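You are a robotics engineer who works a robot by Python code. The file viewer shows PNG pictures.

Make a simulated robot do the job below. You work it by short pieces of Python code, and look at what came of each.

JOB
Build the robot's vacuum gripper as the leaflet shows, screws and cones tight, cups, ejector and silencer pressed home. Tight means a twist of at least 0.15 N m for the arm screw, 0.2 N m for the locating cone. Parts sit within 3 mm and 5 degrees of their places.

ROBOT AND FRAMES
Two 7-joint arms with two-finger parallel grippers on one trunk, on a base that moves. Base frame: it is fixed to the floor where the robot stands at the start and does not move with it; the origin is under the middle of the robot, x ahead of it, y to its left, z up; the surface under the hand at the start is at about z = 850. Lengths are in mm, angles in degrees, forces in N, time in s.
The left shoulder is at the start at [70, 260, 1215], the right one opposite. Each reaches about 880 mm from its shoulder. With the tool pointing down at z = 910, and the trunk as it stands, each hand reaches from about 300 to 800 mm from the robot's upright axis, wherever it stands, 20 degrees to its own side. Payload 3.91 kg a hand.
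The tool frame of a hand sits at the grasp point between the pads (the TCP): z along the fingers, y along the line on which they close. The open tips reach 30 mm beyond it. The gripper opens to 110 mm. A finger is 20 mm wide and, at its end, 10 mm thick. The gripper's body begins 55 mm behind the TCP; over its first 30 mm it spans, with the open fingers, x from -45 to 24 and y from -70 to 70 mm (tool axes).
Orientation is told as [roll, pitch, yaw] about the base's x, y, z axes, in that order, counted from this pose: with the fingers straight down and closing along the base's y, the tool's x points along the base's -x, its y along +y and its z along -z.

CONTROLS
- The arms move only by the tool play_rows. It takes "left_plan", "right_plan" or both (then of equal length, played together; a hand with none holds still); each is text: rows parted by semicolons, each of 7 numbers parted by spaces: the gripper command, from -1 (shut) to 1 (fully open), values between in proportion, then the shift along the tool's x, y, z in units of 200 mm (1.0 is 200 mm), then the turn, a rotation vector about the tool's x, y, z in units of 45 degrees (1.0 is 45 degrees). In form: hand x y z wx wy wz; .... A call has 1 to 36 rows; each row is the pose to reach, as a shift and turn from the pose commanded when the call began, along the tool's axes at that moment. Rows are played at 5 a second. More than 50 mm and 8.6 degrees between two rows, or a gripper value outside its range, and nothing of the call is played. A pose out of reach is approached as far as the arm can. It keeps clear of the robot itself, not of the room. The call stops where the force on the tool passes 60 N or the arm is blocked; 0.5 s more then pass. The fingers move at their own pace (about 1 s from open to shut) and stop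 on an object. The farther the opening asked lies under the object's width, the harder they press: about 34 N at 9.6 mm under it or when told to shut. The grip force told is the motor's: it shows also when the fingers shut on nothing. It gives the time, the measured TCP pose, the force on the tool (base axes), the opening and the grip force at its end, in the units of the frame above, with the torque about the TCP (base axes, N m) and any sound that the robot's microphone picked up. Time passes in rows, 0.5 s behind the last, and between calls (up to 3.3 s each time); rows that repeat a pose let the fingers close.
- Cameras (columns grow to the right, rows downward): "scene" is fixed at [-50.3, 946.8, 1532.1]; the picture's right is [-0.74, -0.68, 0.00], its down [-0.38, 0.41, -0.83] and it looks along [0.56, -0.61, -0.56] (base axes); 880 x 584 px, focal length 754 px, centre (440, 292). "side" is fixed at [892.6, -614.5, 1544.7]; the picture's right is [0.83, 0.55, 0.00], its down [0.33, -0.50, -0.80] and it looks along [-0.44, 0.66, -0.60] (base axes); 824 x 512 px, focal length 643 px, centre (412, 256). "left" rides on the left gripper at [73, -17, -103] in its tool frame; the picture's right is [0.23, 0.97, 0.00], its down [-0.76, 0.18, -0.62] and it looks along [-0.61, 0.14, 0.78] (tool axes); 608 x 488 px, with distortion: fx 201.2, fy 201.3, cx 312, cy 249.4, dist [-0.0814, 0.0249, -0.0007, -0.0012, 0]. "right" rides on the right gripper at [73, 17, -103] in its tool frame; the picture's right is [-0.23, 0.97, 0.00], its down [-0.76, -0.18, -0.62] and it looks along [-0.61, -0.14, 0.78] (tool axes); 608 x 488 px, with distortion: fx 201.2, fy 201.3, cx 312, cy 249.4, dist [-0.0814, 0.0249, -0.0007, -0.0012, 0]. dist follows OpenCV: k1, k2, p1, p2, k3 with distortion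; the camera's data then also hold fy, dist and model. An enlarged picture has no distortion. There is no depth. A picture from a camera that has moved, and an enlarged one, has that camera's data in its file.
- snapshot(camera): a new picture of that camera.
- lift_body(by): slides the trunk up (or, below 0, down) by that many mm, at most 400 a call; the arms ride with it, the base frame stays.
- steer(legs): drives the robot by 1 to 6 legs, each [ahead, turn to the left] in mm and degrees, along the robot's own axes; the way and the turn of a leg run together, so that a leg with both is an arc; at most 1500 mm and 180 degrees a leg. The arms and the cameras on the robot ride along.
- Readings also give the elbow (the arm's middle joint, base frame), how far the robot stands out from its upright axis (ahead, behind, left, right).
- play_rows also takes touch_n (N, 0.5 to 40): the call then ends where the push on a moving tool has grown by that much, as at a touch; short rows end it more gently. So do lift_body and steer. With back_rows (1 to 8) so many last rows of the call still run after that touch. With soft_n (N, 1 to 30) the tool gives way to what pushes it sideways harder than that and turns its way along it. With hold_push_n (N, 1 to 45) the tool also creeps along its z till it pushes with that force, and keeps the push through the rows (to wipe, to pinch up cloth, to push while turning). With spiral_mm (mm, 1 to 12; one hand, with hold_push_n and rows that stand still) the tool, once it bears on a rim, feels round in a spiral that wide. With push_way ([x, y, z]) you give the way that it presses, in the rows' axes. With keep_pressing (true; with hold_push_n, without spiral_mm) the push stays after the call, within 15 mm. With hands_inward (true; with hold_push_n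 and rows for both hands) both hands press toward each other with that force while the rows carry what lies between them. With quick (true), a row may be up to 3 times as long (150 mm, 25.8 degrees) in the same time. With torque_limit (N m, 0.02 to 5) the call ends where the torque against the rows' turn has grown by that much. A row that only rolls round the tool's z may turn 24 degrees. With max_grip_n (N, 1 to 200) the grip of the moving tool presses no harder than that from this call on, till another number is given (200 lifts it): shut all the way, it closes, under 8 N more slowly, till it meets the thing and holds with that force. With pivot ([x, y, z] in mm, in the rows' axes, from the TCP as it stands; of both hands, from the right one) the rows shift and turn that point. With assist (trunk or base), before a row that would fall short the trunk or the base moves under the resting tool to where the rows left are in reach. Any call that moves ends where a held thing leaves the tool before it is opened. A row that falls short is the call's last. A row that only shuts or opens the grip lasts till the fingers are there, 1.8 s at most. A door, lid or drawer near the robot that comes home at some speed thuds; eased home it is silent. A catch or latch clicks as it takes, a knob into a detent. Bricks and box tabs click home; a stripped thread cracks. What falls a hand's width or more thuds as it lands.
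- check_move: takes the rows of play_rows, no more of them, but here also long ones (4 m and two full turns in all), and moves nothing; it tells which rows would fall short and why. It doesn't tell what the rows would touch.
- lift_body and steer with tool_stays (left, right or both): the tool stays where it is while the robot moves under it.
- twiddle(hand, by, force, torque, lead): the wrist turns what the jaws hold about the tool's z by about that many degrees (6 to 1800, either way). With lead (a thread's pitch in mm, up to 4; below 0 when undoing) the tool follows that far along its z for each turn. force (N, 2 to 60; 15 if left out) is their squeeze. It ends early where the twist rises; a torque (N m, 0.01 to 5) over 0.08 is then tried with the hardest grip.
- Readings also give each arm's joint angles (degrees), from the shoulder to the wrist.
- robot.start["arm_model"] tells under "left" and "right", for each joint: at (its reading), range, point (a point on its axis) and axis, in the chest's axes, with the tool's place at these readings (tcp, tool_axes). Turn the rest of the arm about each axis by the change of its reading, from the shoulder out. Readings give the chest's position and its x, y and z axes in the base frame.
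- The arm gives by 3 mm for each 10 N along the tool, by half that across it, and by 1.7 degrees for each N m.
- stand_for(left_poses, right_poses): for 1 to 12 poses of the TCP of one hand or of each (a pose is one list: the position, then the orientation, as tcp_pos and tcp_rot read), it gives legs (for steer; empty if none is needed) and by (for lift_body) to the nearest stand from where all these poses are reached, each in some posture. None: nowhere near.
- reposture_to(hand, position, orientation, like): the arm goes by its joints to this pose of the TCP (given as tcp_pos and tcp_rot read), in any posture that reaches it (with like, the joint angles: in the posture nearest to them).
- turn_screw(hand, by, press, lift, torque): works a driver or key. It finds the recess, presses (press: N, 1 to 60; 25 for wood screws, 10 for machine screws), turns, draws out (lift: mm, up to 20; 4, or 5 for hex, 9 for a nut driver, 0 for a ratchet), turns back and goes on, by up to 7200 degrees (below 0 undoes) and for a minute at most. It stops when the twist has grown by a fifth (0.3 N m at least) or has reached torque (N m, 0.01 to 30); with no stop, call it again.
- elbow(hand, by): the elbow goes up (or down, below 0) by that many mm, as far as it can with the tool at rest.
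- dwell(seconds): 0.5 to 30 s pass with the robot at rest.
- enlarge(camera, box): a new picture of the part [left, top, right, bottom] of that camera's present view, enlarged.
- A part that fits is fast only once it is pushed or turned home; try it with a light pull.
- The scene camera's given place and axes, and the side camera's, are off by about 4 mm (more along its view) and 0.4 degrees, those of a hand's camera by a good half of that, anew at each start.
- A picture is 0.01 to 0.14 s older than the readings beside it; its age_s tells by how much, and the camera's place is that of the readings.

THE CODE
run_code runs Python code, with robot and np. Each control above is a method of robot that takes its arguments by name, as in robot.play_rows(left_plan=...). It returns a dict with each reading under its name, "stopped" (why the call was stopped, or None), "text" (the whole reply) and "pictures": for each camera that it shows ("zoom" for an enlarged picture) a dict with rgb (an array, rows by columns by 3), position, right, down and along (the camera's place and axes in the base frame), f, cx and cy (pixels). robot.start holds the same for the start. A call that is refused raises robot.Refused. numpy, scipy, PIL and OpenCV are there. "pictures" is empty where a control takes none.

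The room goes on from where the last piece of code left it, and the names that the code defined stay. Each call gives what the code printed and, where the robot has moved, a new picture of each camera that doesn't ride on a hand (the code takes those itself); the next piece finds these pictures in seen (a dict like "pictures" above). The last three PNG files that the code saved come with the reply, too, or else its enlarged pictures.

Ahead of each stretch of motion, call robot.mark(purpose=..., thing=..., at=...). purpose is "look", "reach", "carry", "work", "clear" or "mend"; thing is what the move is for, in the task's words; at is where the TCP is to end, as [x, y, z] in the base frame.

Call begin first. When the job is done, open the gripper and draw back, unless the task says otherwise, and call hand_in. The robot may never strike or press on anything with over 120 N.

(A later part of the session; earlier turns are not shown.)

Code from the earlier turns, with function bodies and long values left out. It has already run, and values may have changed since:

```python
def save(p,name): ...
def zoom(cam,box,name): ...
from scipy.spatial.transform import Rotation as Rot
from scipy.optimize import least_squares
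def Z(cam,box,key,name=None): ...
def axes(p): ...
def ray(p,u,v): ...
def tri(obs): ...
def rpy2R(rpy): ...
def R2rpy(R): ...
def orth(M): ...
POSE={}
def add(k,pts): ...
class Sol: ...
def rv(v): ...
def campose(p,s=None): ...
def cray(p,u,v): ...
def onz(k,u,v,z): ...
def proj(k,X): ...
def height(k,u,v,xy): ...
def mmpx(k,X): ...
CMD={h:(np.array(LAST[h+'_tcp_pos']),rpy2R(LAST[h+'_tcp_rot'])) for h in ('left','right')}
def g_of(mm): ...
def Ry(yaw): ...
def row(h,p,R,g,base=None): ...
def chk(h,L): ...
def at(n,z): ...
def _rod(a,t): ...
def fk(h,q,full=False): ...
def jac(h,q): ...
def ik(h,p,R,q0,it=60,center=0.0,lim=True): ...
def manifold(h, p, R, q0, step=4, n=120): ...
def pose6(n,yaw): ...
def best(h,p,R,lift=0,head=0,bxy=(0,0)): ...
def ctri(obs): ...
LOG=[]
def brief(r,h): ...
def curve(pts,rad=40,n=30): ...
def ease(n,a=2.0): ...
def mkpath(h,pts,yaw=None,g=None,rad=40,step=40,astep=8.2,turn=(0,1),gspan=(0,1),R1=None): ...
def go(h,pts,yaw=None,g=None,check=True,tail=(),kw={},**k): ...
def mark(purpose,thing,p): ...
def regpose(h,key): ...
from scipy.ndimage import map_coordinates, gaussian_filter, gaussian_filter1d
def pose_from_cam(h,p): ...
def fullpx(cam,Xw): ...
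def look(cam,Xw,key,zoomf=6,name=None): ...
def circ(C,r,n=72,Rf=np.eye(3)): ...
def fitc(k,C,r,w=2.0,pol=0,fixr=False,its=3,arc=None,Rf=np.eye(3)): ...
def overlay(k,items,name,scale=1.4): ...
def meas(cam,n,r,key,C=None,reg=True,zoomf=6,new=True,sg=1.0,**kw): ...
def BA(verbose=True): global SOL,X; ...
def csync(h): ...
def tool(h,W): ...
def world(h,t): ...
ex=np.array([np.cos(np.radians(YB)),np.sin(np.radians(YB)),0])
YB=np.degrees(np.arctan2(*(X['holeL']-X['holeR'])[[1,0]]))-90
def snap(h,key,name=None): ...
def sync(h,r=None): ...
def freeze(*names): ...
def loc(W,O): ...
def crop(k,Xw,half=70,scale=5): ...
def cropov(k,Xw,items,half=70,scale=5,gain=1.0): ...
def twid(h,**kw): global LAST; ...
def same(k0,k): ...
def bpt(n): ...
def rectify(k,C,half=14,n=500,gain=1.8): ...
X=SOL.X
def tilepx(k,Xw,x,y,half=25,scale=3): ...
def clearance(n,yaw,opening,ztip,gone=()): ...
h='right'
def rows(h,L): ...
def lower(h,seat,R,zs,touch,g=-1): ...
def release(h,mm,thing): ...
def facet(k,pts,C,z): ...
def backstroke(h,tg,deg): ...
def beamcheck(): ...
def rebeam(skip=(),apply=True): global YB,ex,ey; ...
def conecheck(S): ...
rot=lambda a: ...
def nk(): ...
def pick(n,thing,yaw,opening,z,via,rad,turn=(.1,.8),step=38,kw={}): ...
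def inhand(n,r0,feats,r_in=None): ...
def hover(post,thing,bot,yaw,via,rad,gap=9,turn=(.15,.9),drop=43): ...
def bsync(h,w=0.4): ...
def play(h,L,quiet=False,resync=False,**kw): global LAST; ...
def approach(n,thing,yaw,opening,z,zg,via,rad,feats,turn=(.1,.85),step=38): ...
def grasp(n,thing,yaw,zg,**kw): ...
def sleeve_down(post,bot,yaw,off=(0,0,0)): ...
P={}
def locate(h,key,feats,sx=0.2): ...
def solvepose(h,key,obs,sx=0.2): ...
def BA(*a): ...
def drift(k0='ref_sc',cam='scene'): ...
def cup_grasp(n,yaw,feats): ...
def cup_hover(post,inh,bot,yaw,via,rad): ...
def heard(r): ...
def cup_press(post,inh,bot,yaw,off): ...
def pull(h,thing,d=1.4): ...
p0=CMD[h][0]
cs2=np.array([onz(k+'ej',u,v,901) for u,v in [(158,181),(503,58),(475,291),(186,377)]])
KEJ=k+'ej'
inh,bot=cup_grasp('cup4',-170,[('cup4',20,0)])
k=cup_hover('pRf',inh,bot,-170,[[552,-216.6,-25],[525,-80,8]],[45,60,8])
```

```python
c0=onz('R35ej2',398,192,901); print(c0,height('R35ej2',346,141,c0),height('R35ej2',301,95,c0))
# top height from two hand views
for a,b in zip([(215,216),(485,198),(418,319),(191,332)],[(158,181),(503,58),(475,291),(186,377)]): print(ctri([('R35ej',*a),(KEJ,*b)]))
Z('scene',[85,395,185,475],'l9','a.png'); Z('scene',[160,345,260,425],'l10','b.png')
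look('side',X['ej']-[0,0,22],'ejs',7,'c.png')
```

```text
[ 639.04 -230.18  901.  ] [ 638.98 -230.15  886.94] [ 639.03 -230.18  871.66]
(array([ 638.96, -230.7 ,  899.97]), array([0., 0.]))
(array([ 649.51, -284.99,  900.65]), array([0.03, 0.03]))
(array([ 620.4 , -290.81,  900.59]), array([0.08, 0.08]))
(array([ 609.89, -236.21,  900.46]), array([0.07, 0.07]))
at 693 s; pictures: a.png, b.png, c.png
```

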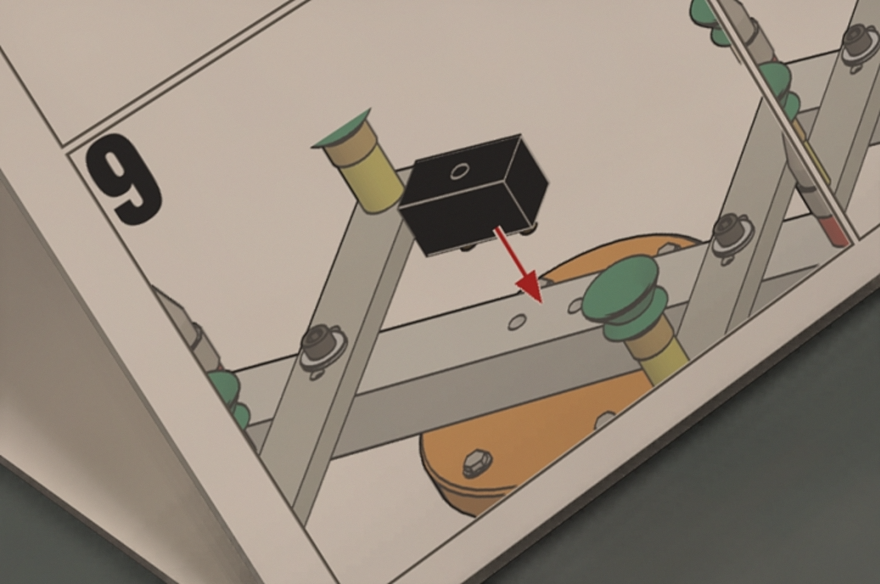

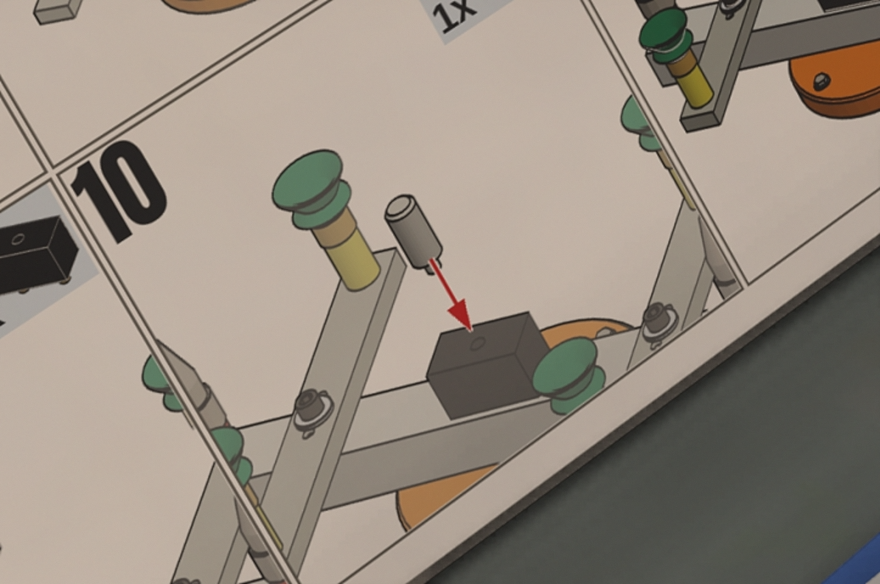

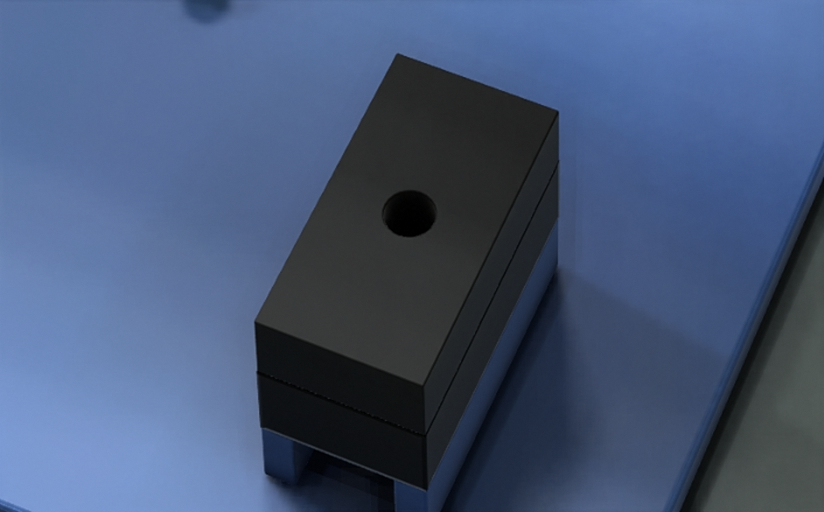

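```python
X['ej']=np.array([629.7,-260.6,900.3]); EY=10.9
def rect(C,yaw,a=15,b=28,n=12):
    R=Rot.from_euler('z',yaw,degrees=True).as_matrix(); s=np.linspace(-1,1,n)
    q=np.vstack([np.c_[a+0*s,b*s],np.c_[-a+0*s,b*s],np.c_[a*s,b+0*s],np.c_[a*s,-b+0*s]]); return np.array(C)+np.c_[q,0*q[:,0]]@R.T
def fitrect(k,C,yaw,w=2.0,sides=(0,1,2,3),a=15,b=28):
    im=gaussian_filter(np.sqrt(P[k]['rgb'].astype(float)),(0.8,0.8,0)); C=np.array(C,float); s=np.linspace(-.9,.9,30)
    S=[(np.c_[a+0*s,b*s],[1,0]),(np.c_[-a+0*s,b*s],[-1,0]),(np.c_[a*s,b+0*s],[0,1]),(np.c_[a*s,-b+0*s],[0,-1])]
    q=np.vstack([S[i][0] for i in sides]); N=np.vstack([np.tile(S[i][1],(30,1)) for i in sides]).astype(float)
    for it in range(3):
        R=Rot.from_euler('z',yaw,degrees=True).as_matrix(); rr=np.linspace(-1,1,41)*max(w/2**it,.7)
        W=q[:,None]+rr[None,:,None]*N[:,None]; uv=proj(k,C+np.c_[W.reshape(-1,2),np.zeros(W.size//2)]@R.T)
        I=np.stack([map_coordinates(im[...,c],[uv[:,1],uv[:,0]],order=1,mode='nearest') for c in range(3)],-1).reshape(len(q),41,3)
        G=gaussian_filter1d(np.linalg.norm(np.gradient(I,axis=1),axis=2),1,axis=1); d=rr[G.argmax(1)]
        A=np.c_[N,N[:,1]*q[:,0]-N[:,0]*q[:,1]]
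        o=least_squares(lambda x:A@x-d,[0,0,0],loss='soft_l1',f_scale=.3); o=least_squares(lambda x:A@x-d,o.x,loss='cauchy',f_scale=.15)
        C=C+R@np.r_[o.x[:2],0]; yaw+=np.degrees(o.x[2])
    print('rect',C,'yaw %.2f'%yaw,'side res',np.round(np.median(o.fun.reshape(-1,30),axis=1),2)); return C,yaw
release(h,50,'green cup')
p0=CMD[h][0]
k=approach('ej','ejector',EY-180,66,940,906,[[p0[0],p0[1],1030],at('ej',1005)],[16,40],[])
print([(l[2]['time_s'],heard(l[2])) for l in LOG[-6:] if heard(l[2])])
look(h,X['ej'],k+'a',3); C,yw=fitrect(k+'a',X['ej'],EY,3); print(tool(h,C)); overlay(k+'a',[rect(C,yw),circ(C,4.35,16)],'a.png',1.6)
look('scene',X['pRf'],'t4',9,'b.png'); drift()
```

```text
t 697.4 stop: None | p [ 629.5 -259.1  941. ] rot [   0.     0.  -169.2] F [0.1 0.1 0.6] M [-0.01 -0.03  0.  ] open 65.7 grip 0.1
   q [  82.    64.  -122.8   88.7  -49.9   -2.6  -47. ] read-cmd [-0.2  1.5  1. ] chest z 1402.6
   >> right joints allow a turn about the tool's z of: [230.0, -130.0]
R57 pose [ 629.12 -259.04  939.94] [   0.09    0.03 -169.18] | cam-read [ 0.59 -0.26 -1.66] pose-cmd [-0.58  1.56 -0.06]
   -> [ 629.12 -259.04  939.94] [   0.09    0.03 -169.18] minus cmd [-0.58  1.56 -0.06] minus read [-0.38  0.06 -1.06] cost 0.0
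part in tool [ 0.26  1.58 39.64]
[(692.0, ['heard: snap'])]
rect [ 629.63 -260.24  900.3 ] yaw 11.04 side res [0.48 0.04 0.13 0.16]
[ 0.26  1.21 39.64]
scene [(array([-0.12,  0.11]), 0.99), (array([0.06, 0.13]), 0.99), (array([-0.34,  0.11]), 0.98)]
at 697 s; pictures: scene, side, a.png, b.png
```

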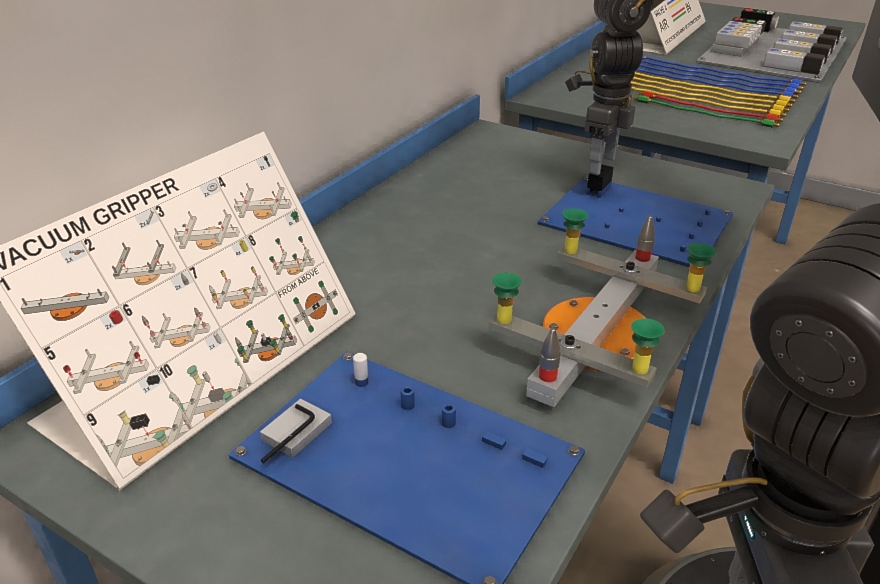

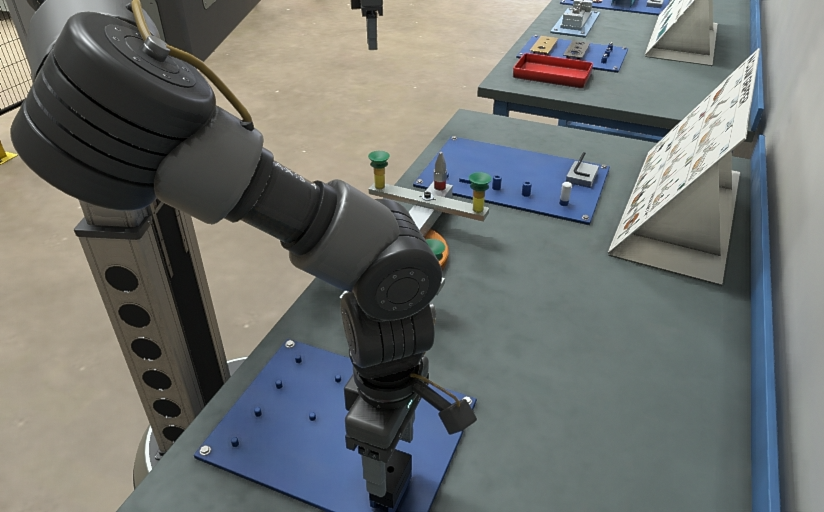

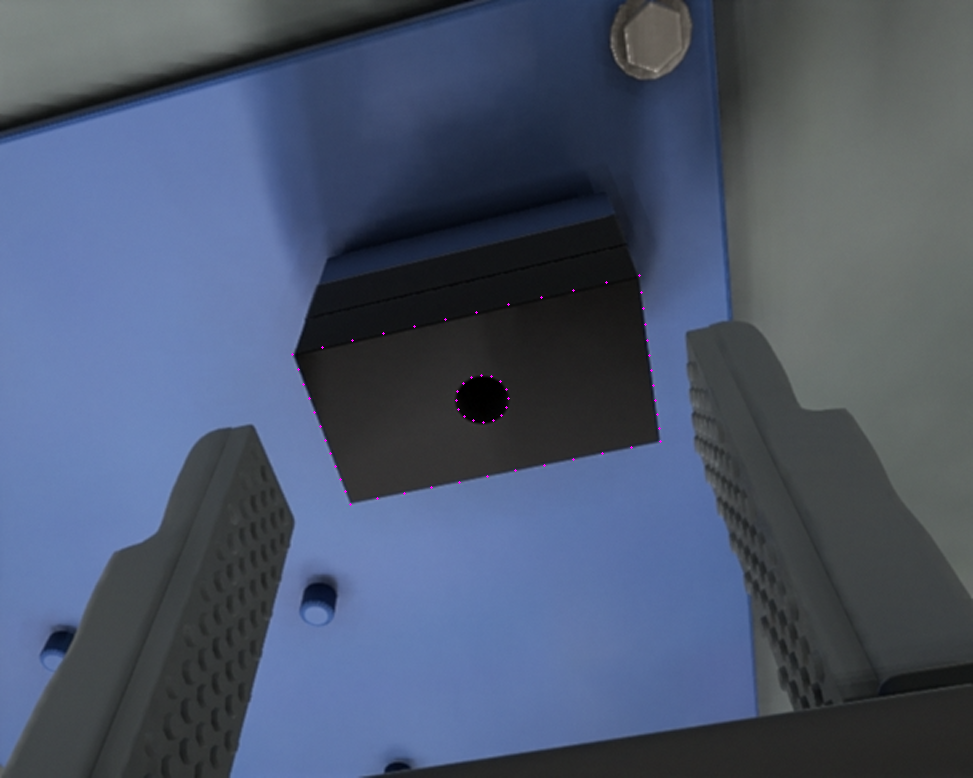

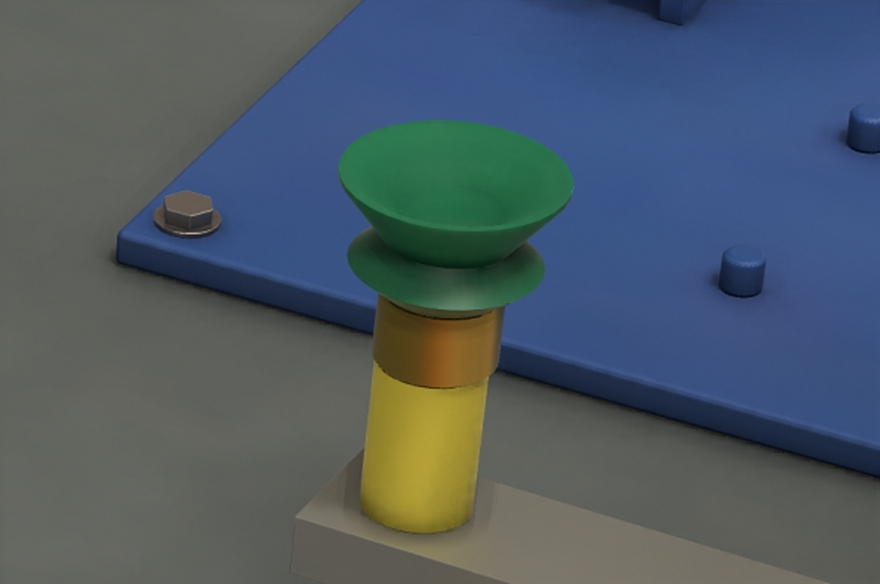

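```python
X['ej']=C.copy()
r=grasp('ej','ejector',11.0-180,907)
k=nk(); snap(h,k); look(h,X['ej'],k+'a',3)
C,yw=fitrect(k+'a',X['ej'],11,2,sides=(1,2,3)); c,rr=meas(h,'w',4.35,k+'h',C=C,reg=False,pol=1); print(tool(h,C),tool(h,c),'yaw in hand',yw-180-R2rpy(POSE[k]['R'])[2])
overlay(k+'a',[rect(C,yw),circ(c,4.35,16),rect(C-[0,0,30],yw)[:12]],'a.png',2)
```

```text
t 699.6 stop: None | p [ 633.1 -261.8  907.4] rot [   0.    -0.1 -168.9] F [ 0.4  0.1 -0.2] M [ 0.04 -0.01  0.01] open 55.4 grip 34.0
   q [  76.9   61.4 -122.8   83.8  -45.3   -1.8  -48.7] read-cmd [ 3.47 -1.56  0.4 ] chest z 1402.5
   >> right joints allow a turn about the tool's z of: [230.0, -130.0]
R58 pose [ 632.43 -261.76  906.64] [   0.12   -0.05 -168.74] | cam-read [-0.35 -0.32 -0.68] pose-cmd [ 2.81 -1.52 -0.36]
rect [ 631.34 -261.97  900.3 ] yaw 11.21 side res [-0.01 -0.03 -0.04]
w R58h [ 631.06 -261.95  900.3 ] d [-0.28  0.01] r 4.48 e 0.04
[-1.11 -0.02  6.34] [-1.38 -0.09  6.34] yaw in hand -0.05752168115586187
at 700 s; pictures: scene, side, a.png
```

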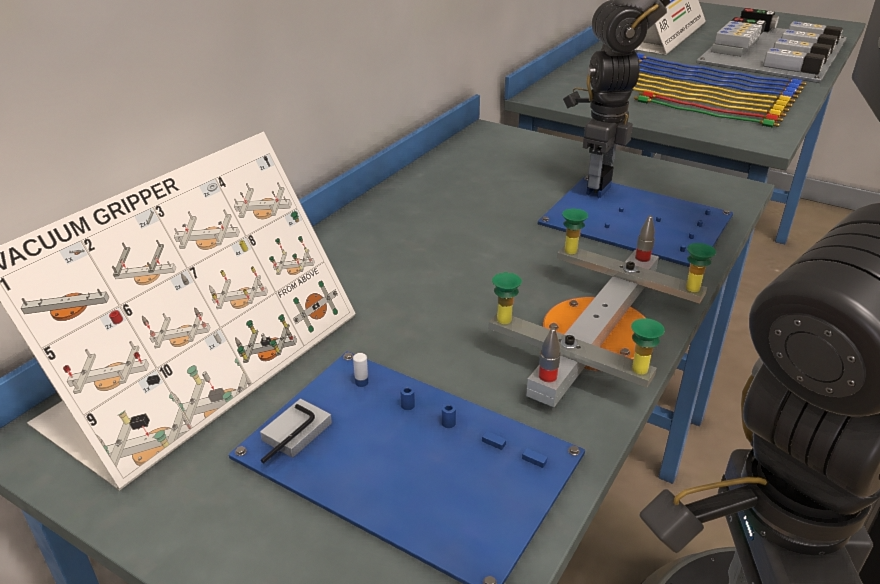

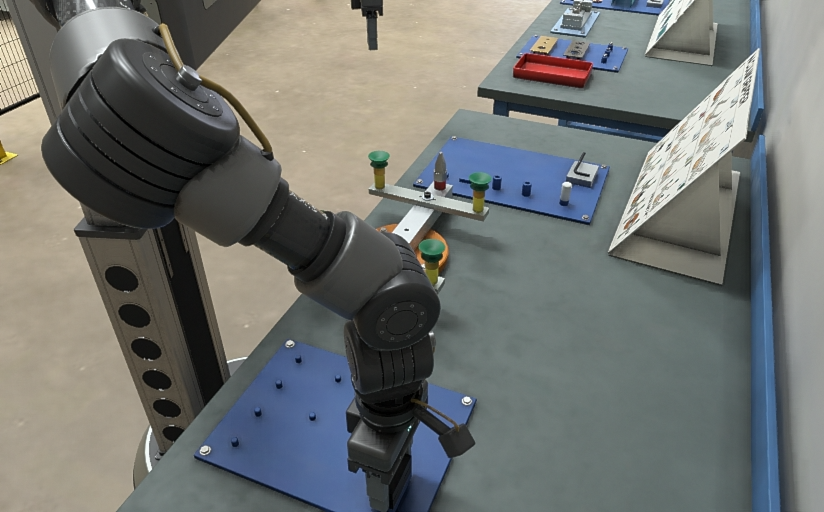

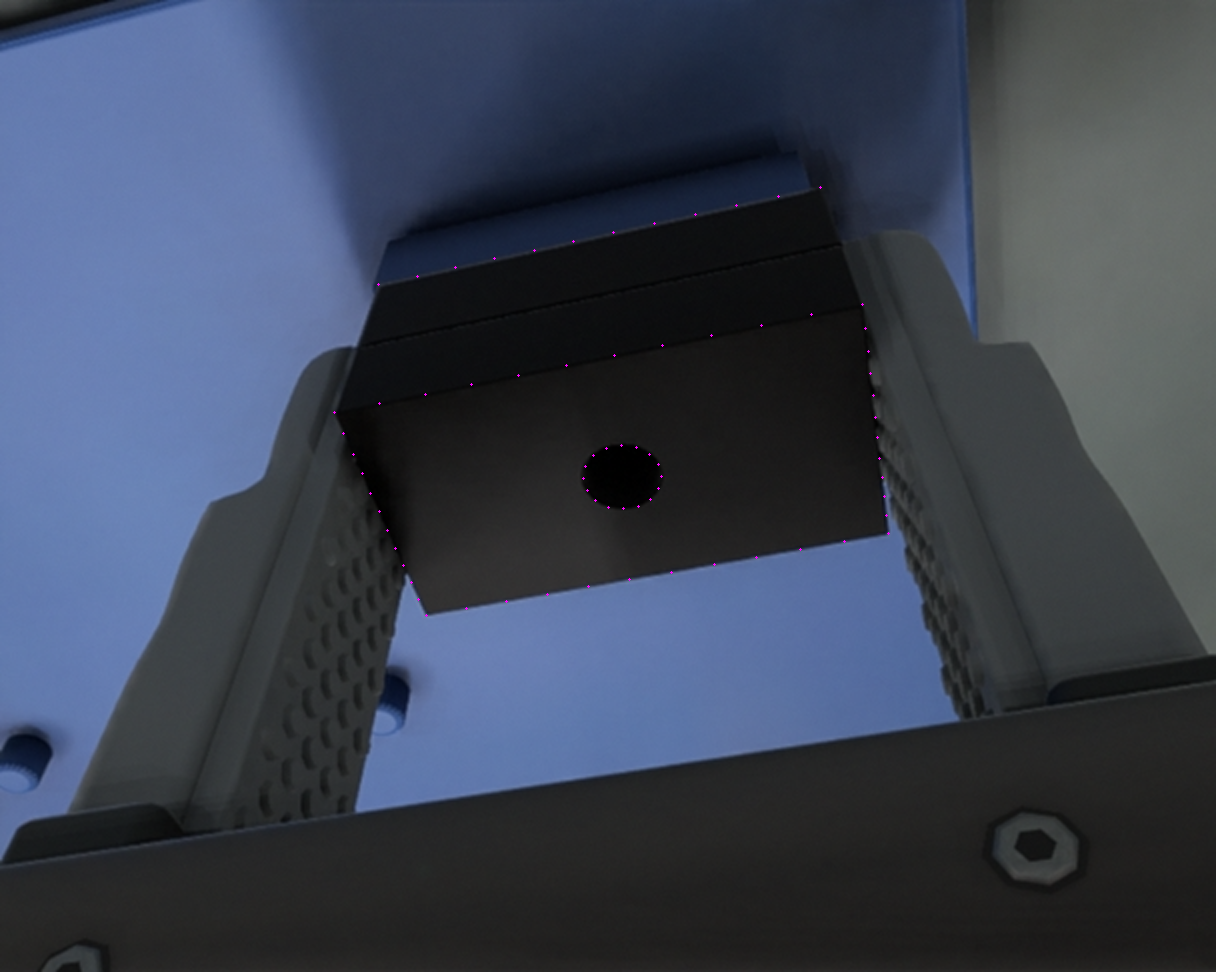

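```python
top=np.array([-1.25,-0.05,6.34]); bot=top+[0,0,30]
mid=(X['ejL']+X['ejR'])/2+[-.12,.11,0]; YE=YB-0.06-180; R=Ry(YE); seat=mid-R@bot; print(mid,seat,YE)
bsync(h); p0=CMD[h][0]; mark('carry','ejector',seat)
hov=seat+[0,0,12+37]
r=go(h,[[p0[0],p0[1],975],[590,130,990],hov+ex*70+[0,0,6],hov],yaw=YE,rad=[35,90,30],step=36)
k=nk(); snap(h,k); locate(h,k,[('ejR',4.35,1),('ejL',4.35,1)])
look(h,world(h,[0,0,50]),k+'a',2.5); C,yw=fitrect(k+'a',world(h,top),YB,2,sides=(1,2,3)); print(tool(h,C),world(h,bot)-mid)
overlay(k+'a',[rect(C,yw),rect(C-[0,0,30],yw)[:12],circ(X['ejL'],4.35,16),circ(X['ejR'],4.35,16)],'a.png',2)
look('scene',mid+[0,0,25],'t1',6,'b.png'); look('side',mid+[0,0,25],'t2',6,'c.png')
```

```text
[376.13 136.17 897.29] [377.37 136.33 933.63] -170.09017480263623
t 704.1 stop: None | p [377.1 135.3 984.1] rot [   0.     0.1 -170.1] F [-0.8  0.  -0.4] M [ 0.03  0.   -0.01] open 55.4 grip 33.9
   q [  81.3    6.8 -112.8  107.3  -69.7  -15.3   28.7] read-cmd [-0.27 -1.03  1.47] chest z 1405.5
   >> right joints allow a turn about the tool's z of: [140.0, -210.0]
R59 pose [376.34 136.08 983.49] [   0.12   -0.04 -170.06] | cam-read [-0.68  2.12 -0.18] pose-cmd [-1.03 -0.26  0.86]
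ejR R59_ejR [378.81 120.23 897.3 ] d [-0.19 -0.11] r 4.46 e 0.02
ejL R59_ejL [373.36 151.67 897.27] d [-0.13 -0.1 ] r 4.46 e 0.02
   -> [376.45 136.16 983.45] [   0.11   -0.03 -170.06] minus cmd [-0.92 -0.18  0.82] minus read [-0.65  0.86 -0.65] cost 0.1
rect [375.53 136.   977.11] yaw 9.91 side res [-0.01  0.01 -0.01]
[-0.93 -0.02  6.34] [-0.93 -0.25 49.82]
at 704 s; pictures: scene, side, a.png, b.png, c.png
```

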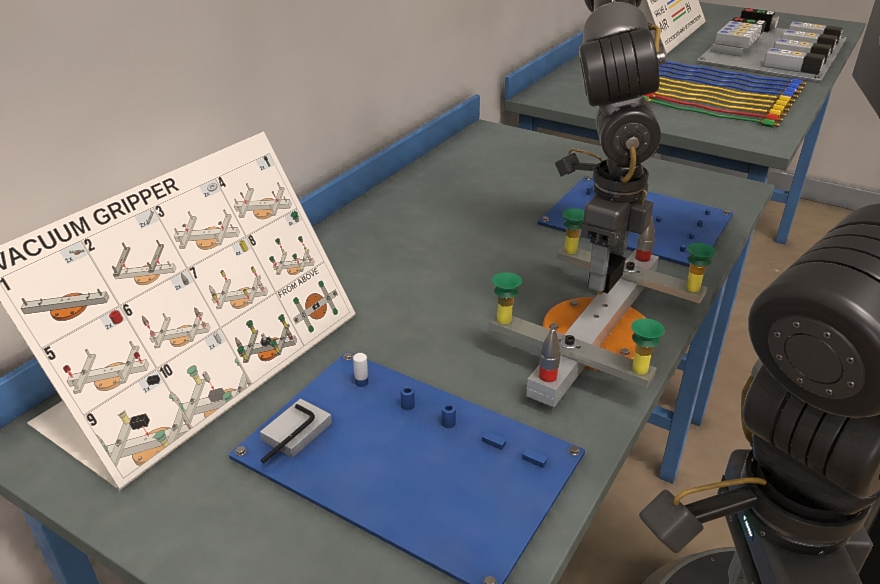

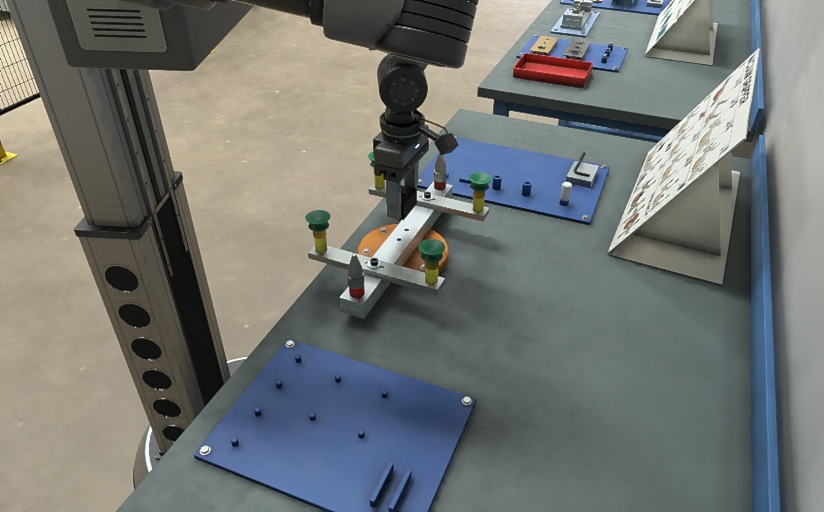

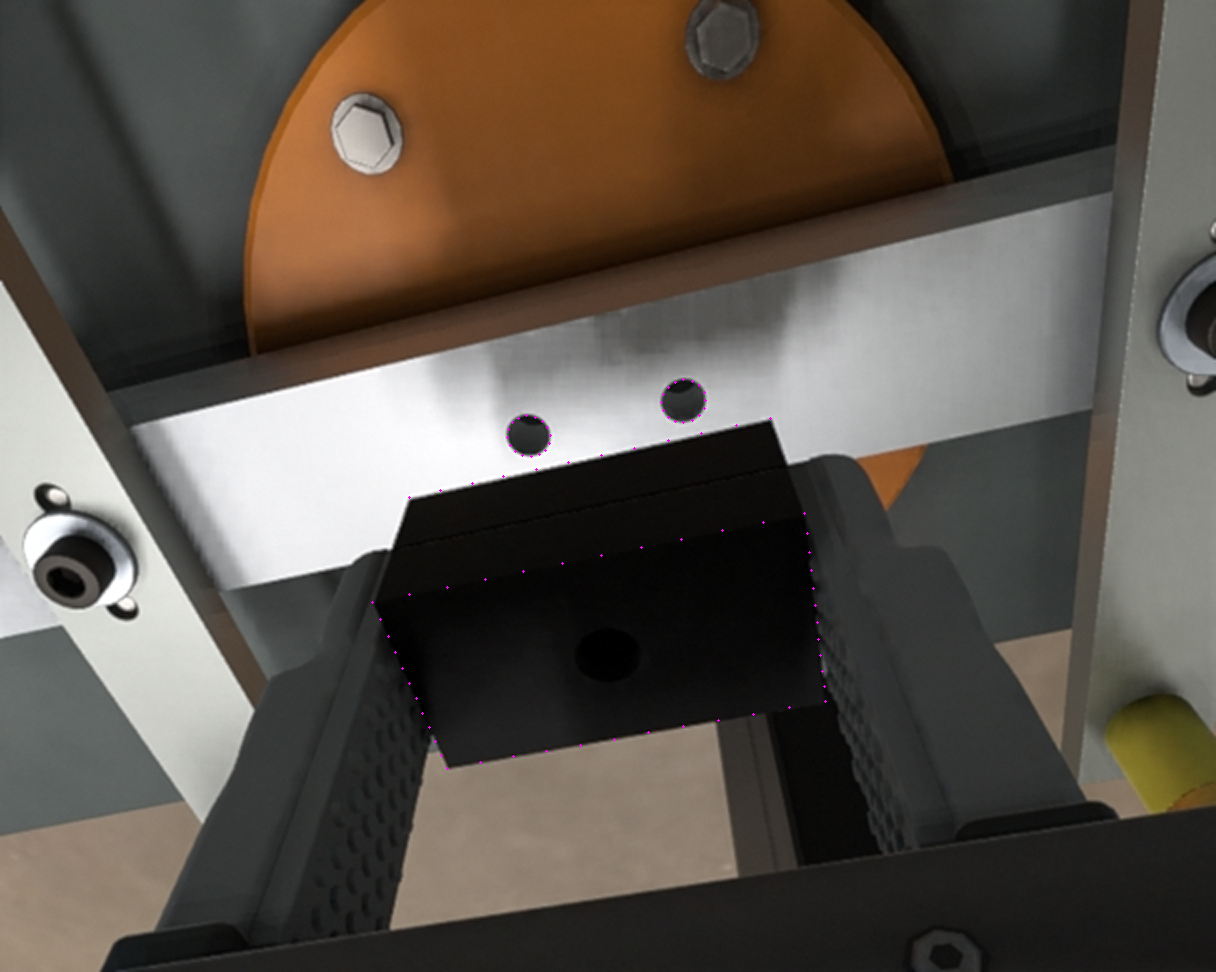

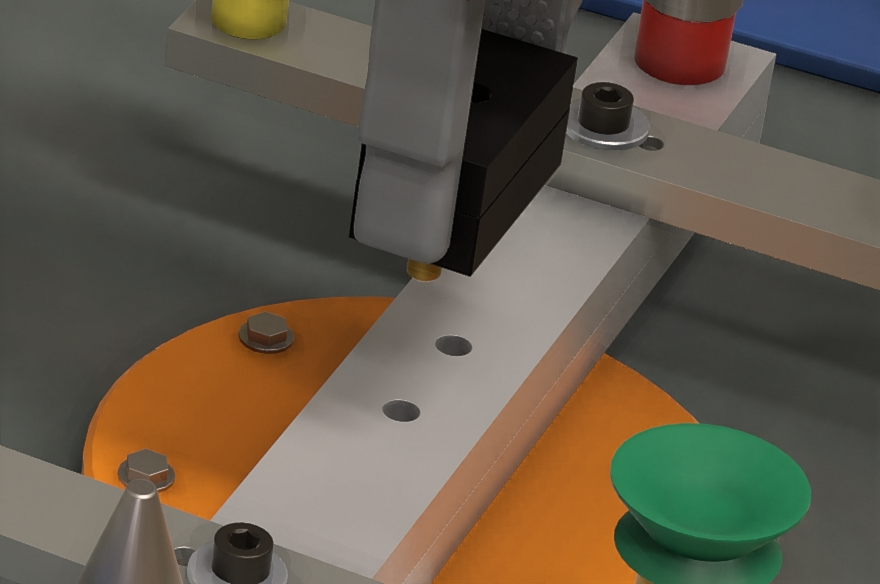

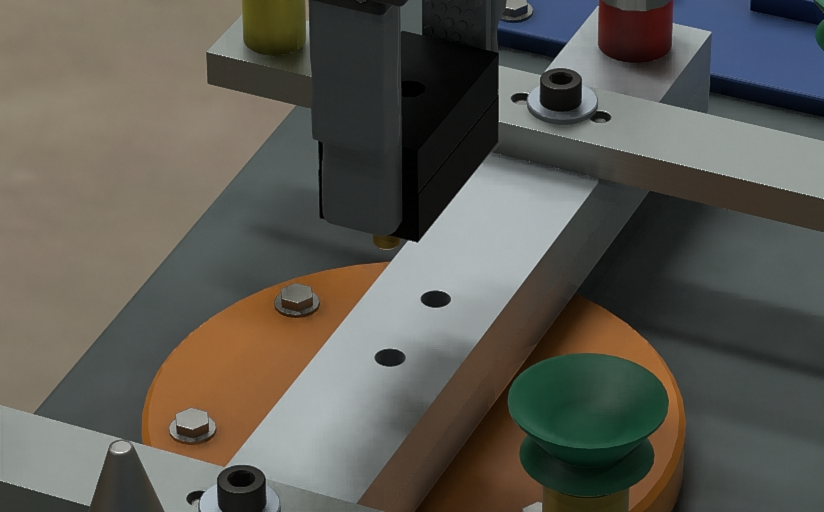

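```python
top=np.array([-1.1,-0.03,6.34]); bot=top+[0,0,30]
FE=[]
for n,(u,v),z,r0 in [('fbA',(367/2,133/2),867.2,8),('fbB',(723/2,36/2),867.2,8)]:
    c=onz(k+'a',u,v,z); c,rr=meas(h,n,r0,k+n,C=c,reg=False,w=1.5); c,rr,e_=fitc(k+n,c,rr,w=.6); X[n]=c; FE.append((n,rr,0)); print(c,rr,e_)
bsync(h); mid=(X['ejL']+X['ejR'])/2; YE=YB-180; R=Ry(YE); seat=mid-R@bot; mark('carry','ejector',seat)
r=go(h,[seat+[0,0,16.5]],yaw=YE,step=12)
k=nk(); snap(h,k); locate(h,k,FE,sx=0.08); print('bottom - mid',world(h,bot)-mid,R2rpy(SOL.pose[k][0]),YE)
look(h,world(h,[0,0,50]),k+'a',2.5); C,yw=fitrect(k+'a',world(h,top),YB,2,sides=(1,2,3)); print(tool(h,C))
overlay(k+'a',[rect(C,yw),rect(C-[0,0,30],yw)[:12],rect(mid,YB,20,90,30)[:60]],'a.png',2)
look('scene',mid+[0,0,8],'t1',10,'b.png'); look('side',mid+[0,0,8],'t2',10,'c.png')
```

```text
fbA R59fbA [424.19 180.04 867.2 ] d [-0.2   0.17] r 6.72 e 0.02
[424.19 180.05 867.2 ] 6.7227250535903575 0.02066487788839355
fbB R59fbB [436.12 110.83 867.2 ] d [0.   0.13] r 6.82 e 0.04
[436.12 110.83 867.2 ] 6.822384241910259 0.04016523931425464
t 705.4 stop: None | p [376.9 136.6 951.2] rot [   0.     0.2 -170.2] F [-0.2  0.6 -0.9] M [0.01 0.   0.03] open 55.4 grip 33.5
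   q [  77.5    6.4 -114.6  102.6  -67.2  -17.7   24.6] read-cmd [-0.44  0.38  1.07] chest z 1405.5
   >> right joints allow a turn about the tool's z of: [150.0, -210.0]
R60 pose [376.52 136.86 949.95] [   0.13    0.05 -170.28] | cam-read [ 0.6   0.41 -2.3 ] pose-cmd [-0.82  0.64 -0.17]
fbA R60_fbA [423.47 180.18 867.2 ] d [-0.73  0.13] r 6.76 e 0.04
fbB R60_fbB [435.38 110.35 867.2 ] d [-0.74 -0.47] r 4.97 e 0.11
   (not used)
   -> [377.06 136.81 949.86] [   0.15    0.11 -170.32] minus cmd [-0.28  0.59 -0.27] minus read [ 0.16  0.21 -1.34] cost 0.8
bottom - mid [-0.19  0.51 16.23] [   0.15    0.11 -170.32] -170.03017480263622
rect [376.13 136.68 943.52] yaw 9.66 side res [-0.  0.  0.]
[-0.96 -0.05  6.34]
at 705 s; pictures: scene, side, a.png, b.png, c.png
```

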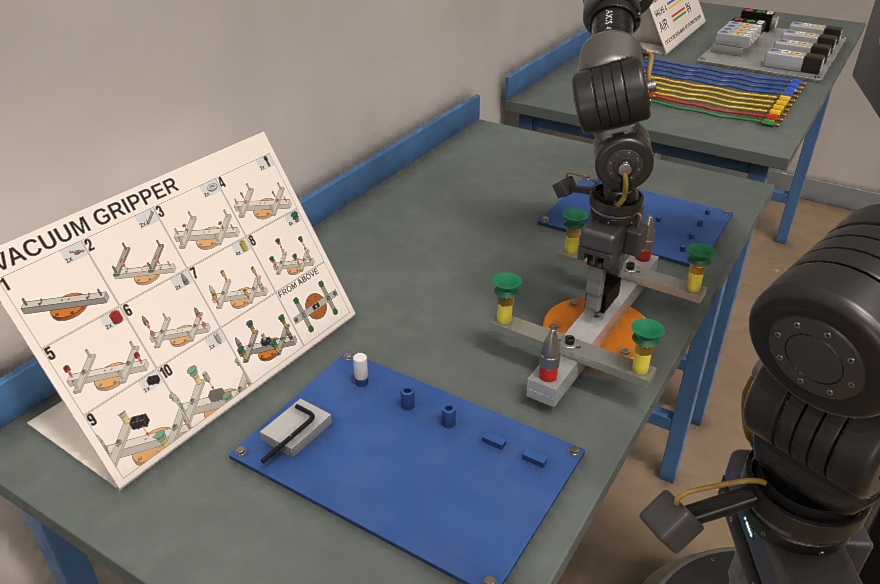

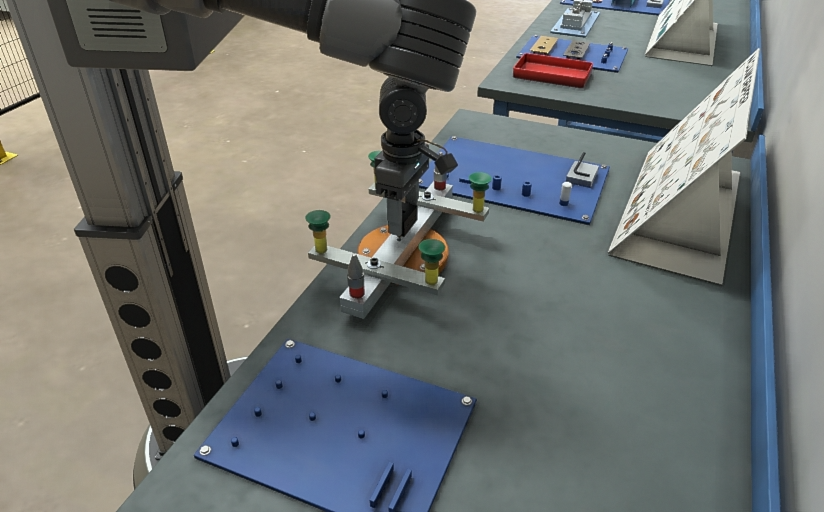

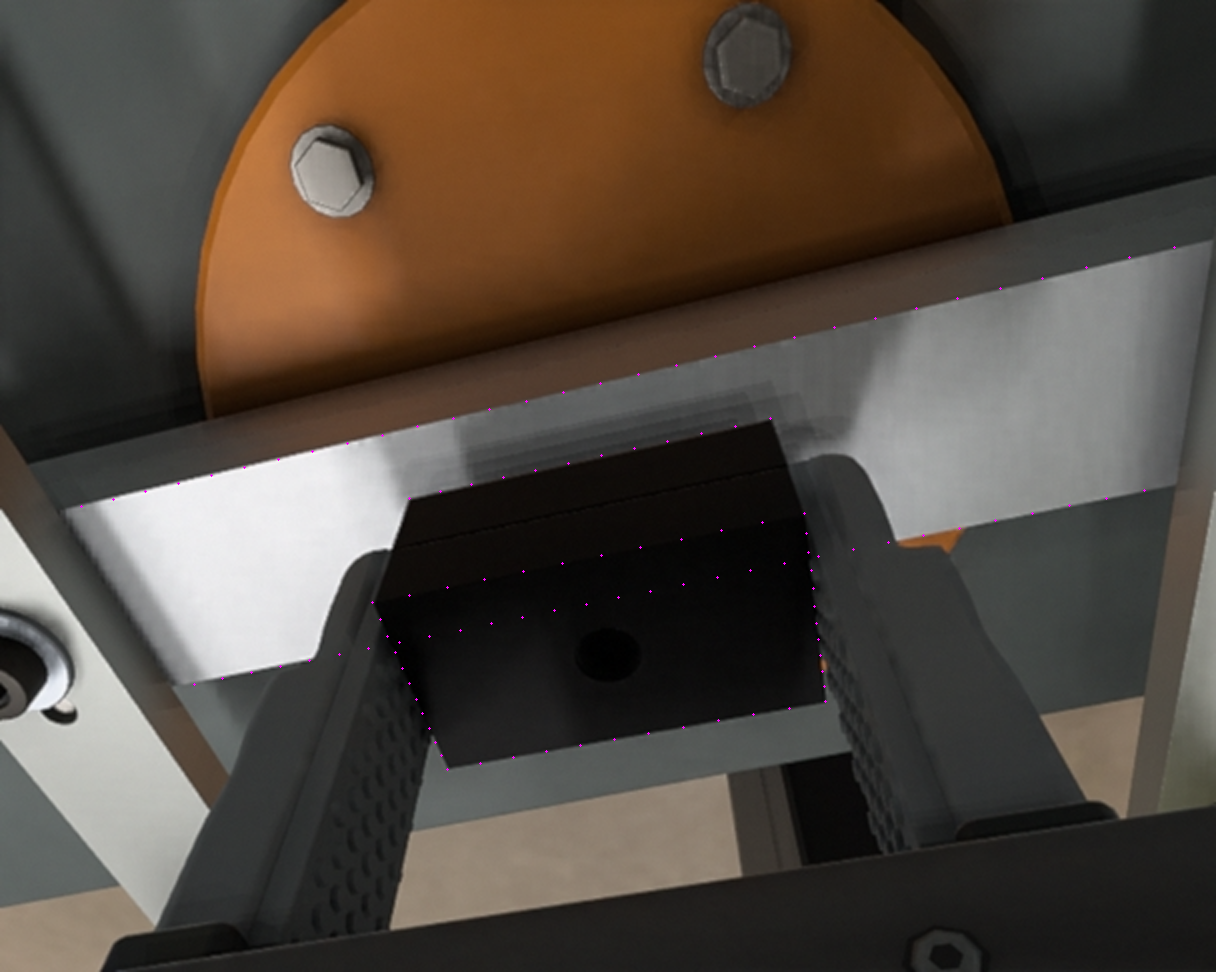

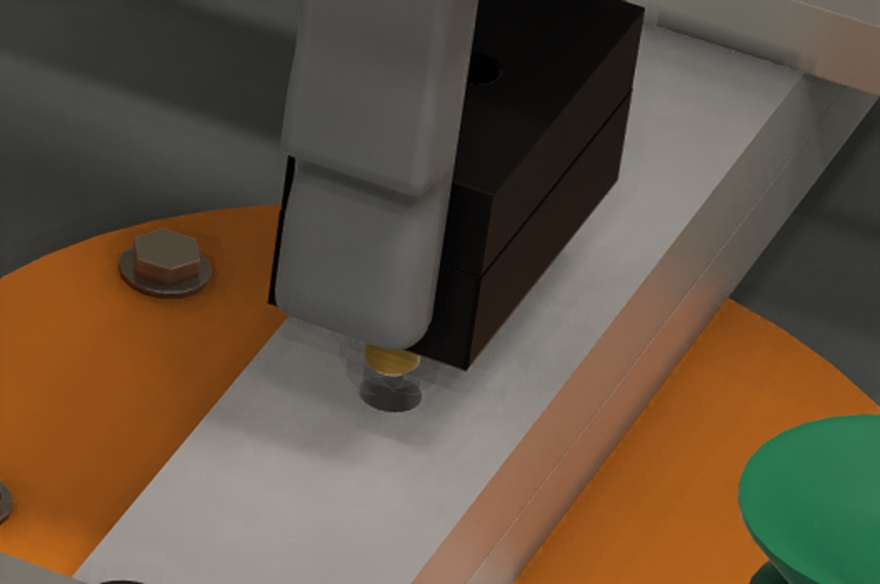

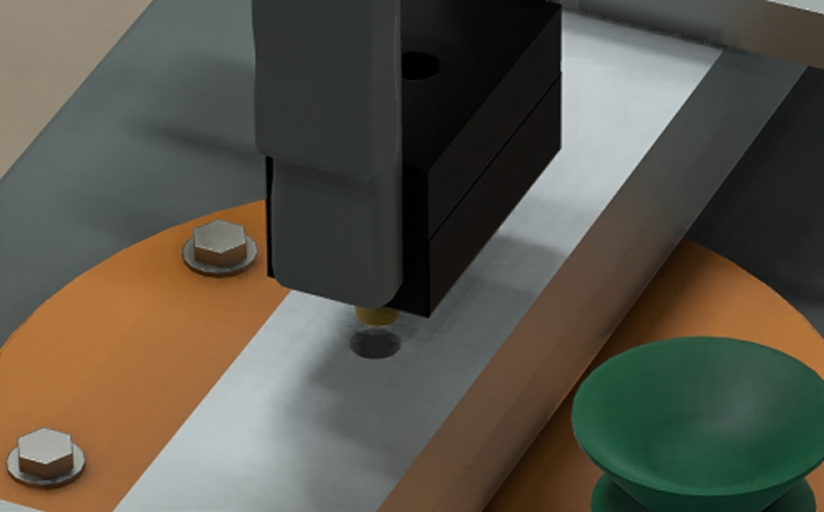

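```python
bsync(h); mark('work','ejector',seat)
r=lower(h,seat,R,(14,12,10,8,6,4,2,0,-2,-4,-6,-8),14)
k=nk(); snap(h,k); print('bottom - mid',world(h,bot)-mid)
if any('snap' in l for l in heard(r)): pull(h,'ejector',1.6)
k=nk(); snap(h,k)
look(h,world(h,[0,0,50]),k+'a',2.5); C,yw=fitrect(k+'a',world(h,top),YB,2,sides=(1,2,3)); print(tool(h,C))
overlay(k+'a',[rect(C,yw),rect(C-[0,0,30],yw)[:12],rect(mid,YB,20,90,30)[:60]],'a.png',1)
look('scene',mid+[0,0,8],'t1',10,'b.png'); look('side',mid+[0,0,8],'t2',10,'c.png')
```

```text
t 708.5 stop: stopped in row 12 (right hand): the force on the tool changed by as much as was asked; the commanded pose now lies on the row's line, as far along as the tool got | p [377.3 136.9 934.4] rot [  -0.1    0.1 -170.2] F [-0.6 -2.9 -0.6] M [0.   0.06 0.03] open 55.4 grip 33.6
   q [  75.5    6.3 -115.3  100.1  -65.8  -18.8   22.3] read-cmd [-0.04  0.68  8.77] chest z 1405.8
   >> right joints allow a turn about the tool's z of: [150.0, -200.0]
   >> heard: snap
   >> stopped in row 12 (right hand): the force on the tool changed by as much as was asked; the commanded pose now lies on the row's line, as far along as the tool got
R61 pose [376.72 137.12 933.32] [   0.07    0.02 -170.26] | cam-read [-0.07  0.28 -1.74] pose-cmd [ 0.22  0.02 -0.28]
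bottom - mid [-0.6   0.86 -0.31]
pull: rose 0.0 F0 [-0.6, -2.9, -0.6] F [-2.8, 0.2, -3.2] ['right_mean force: [-1.95, 1.33, -3.19]'] None
R62 pose [376.71 137.13 933.32] [   0.05    0.01 -170.26] | cam-read [-0.1   0.31 -1.72] pose-cmd [ 0.21  0.03 -1.88]
rect [375.78 137.02 926.98] yaw 9.74 side res [0.   0.01 0.04]
[-0.93 -0.06  6.34]
at 709 s; pictures: scene, side, a.png, b.png, c.png
```

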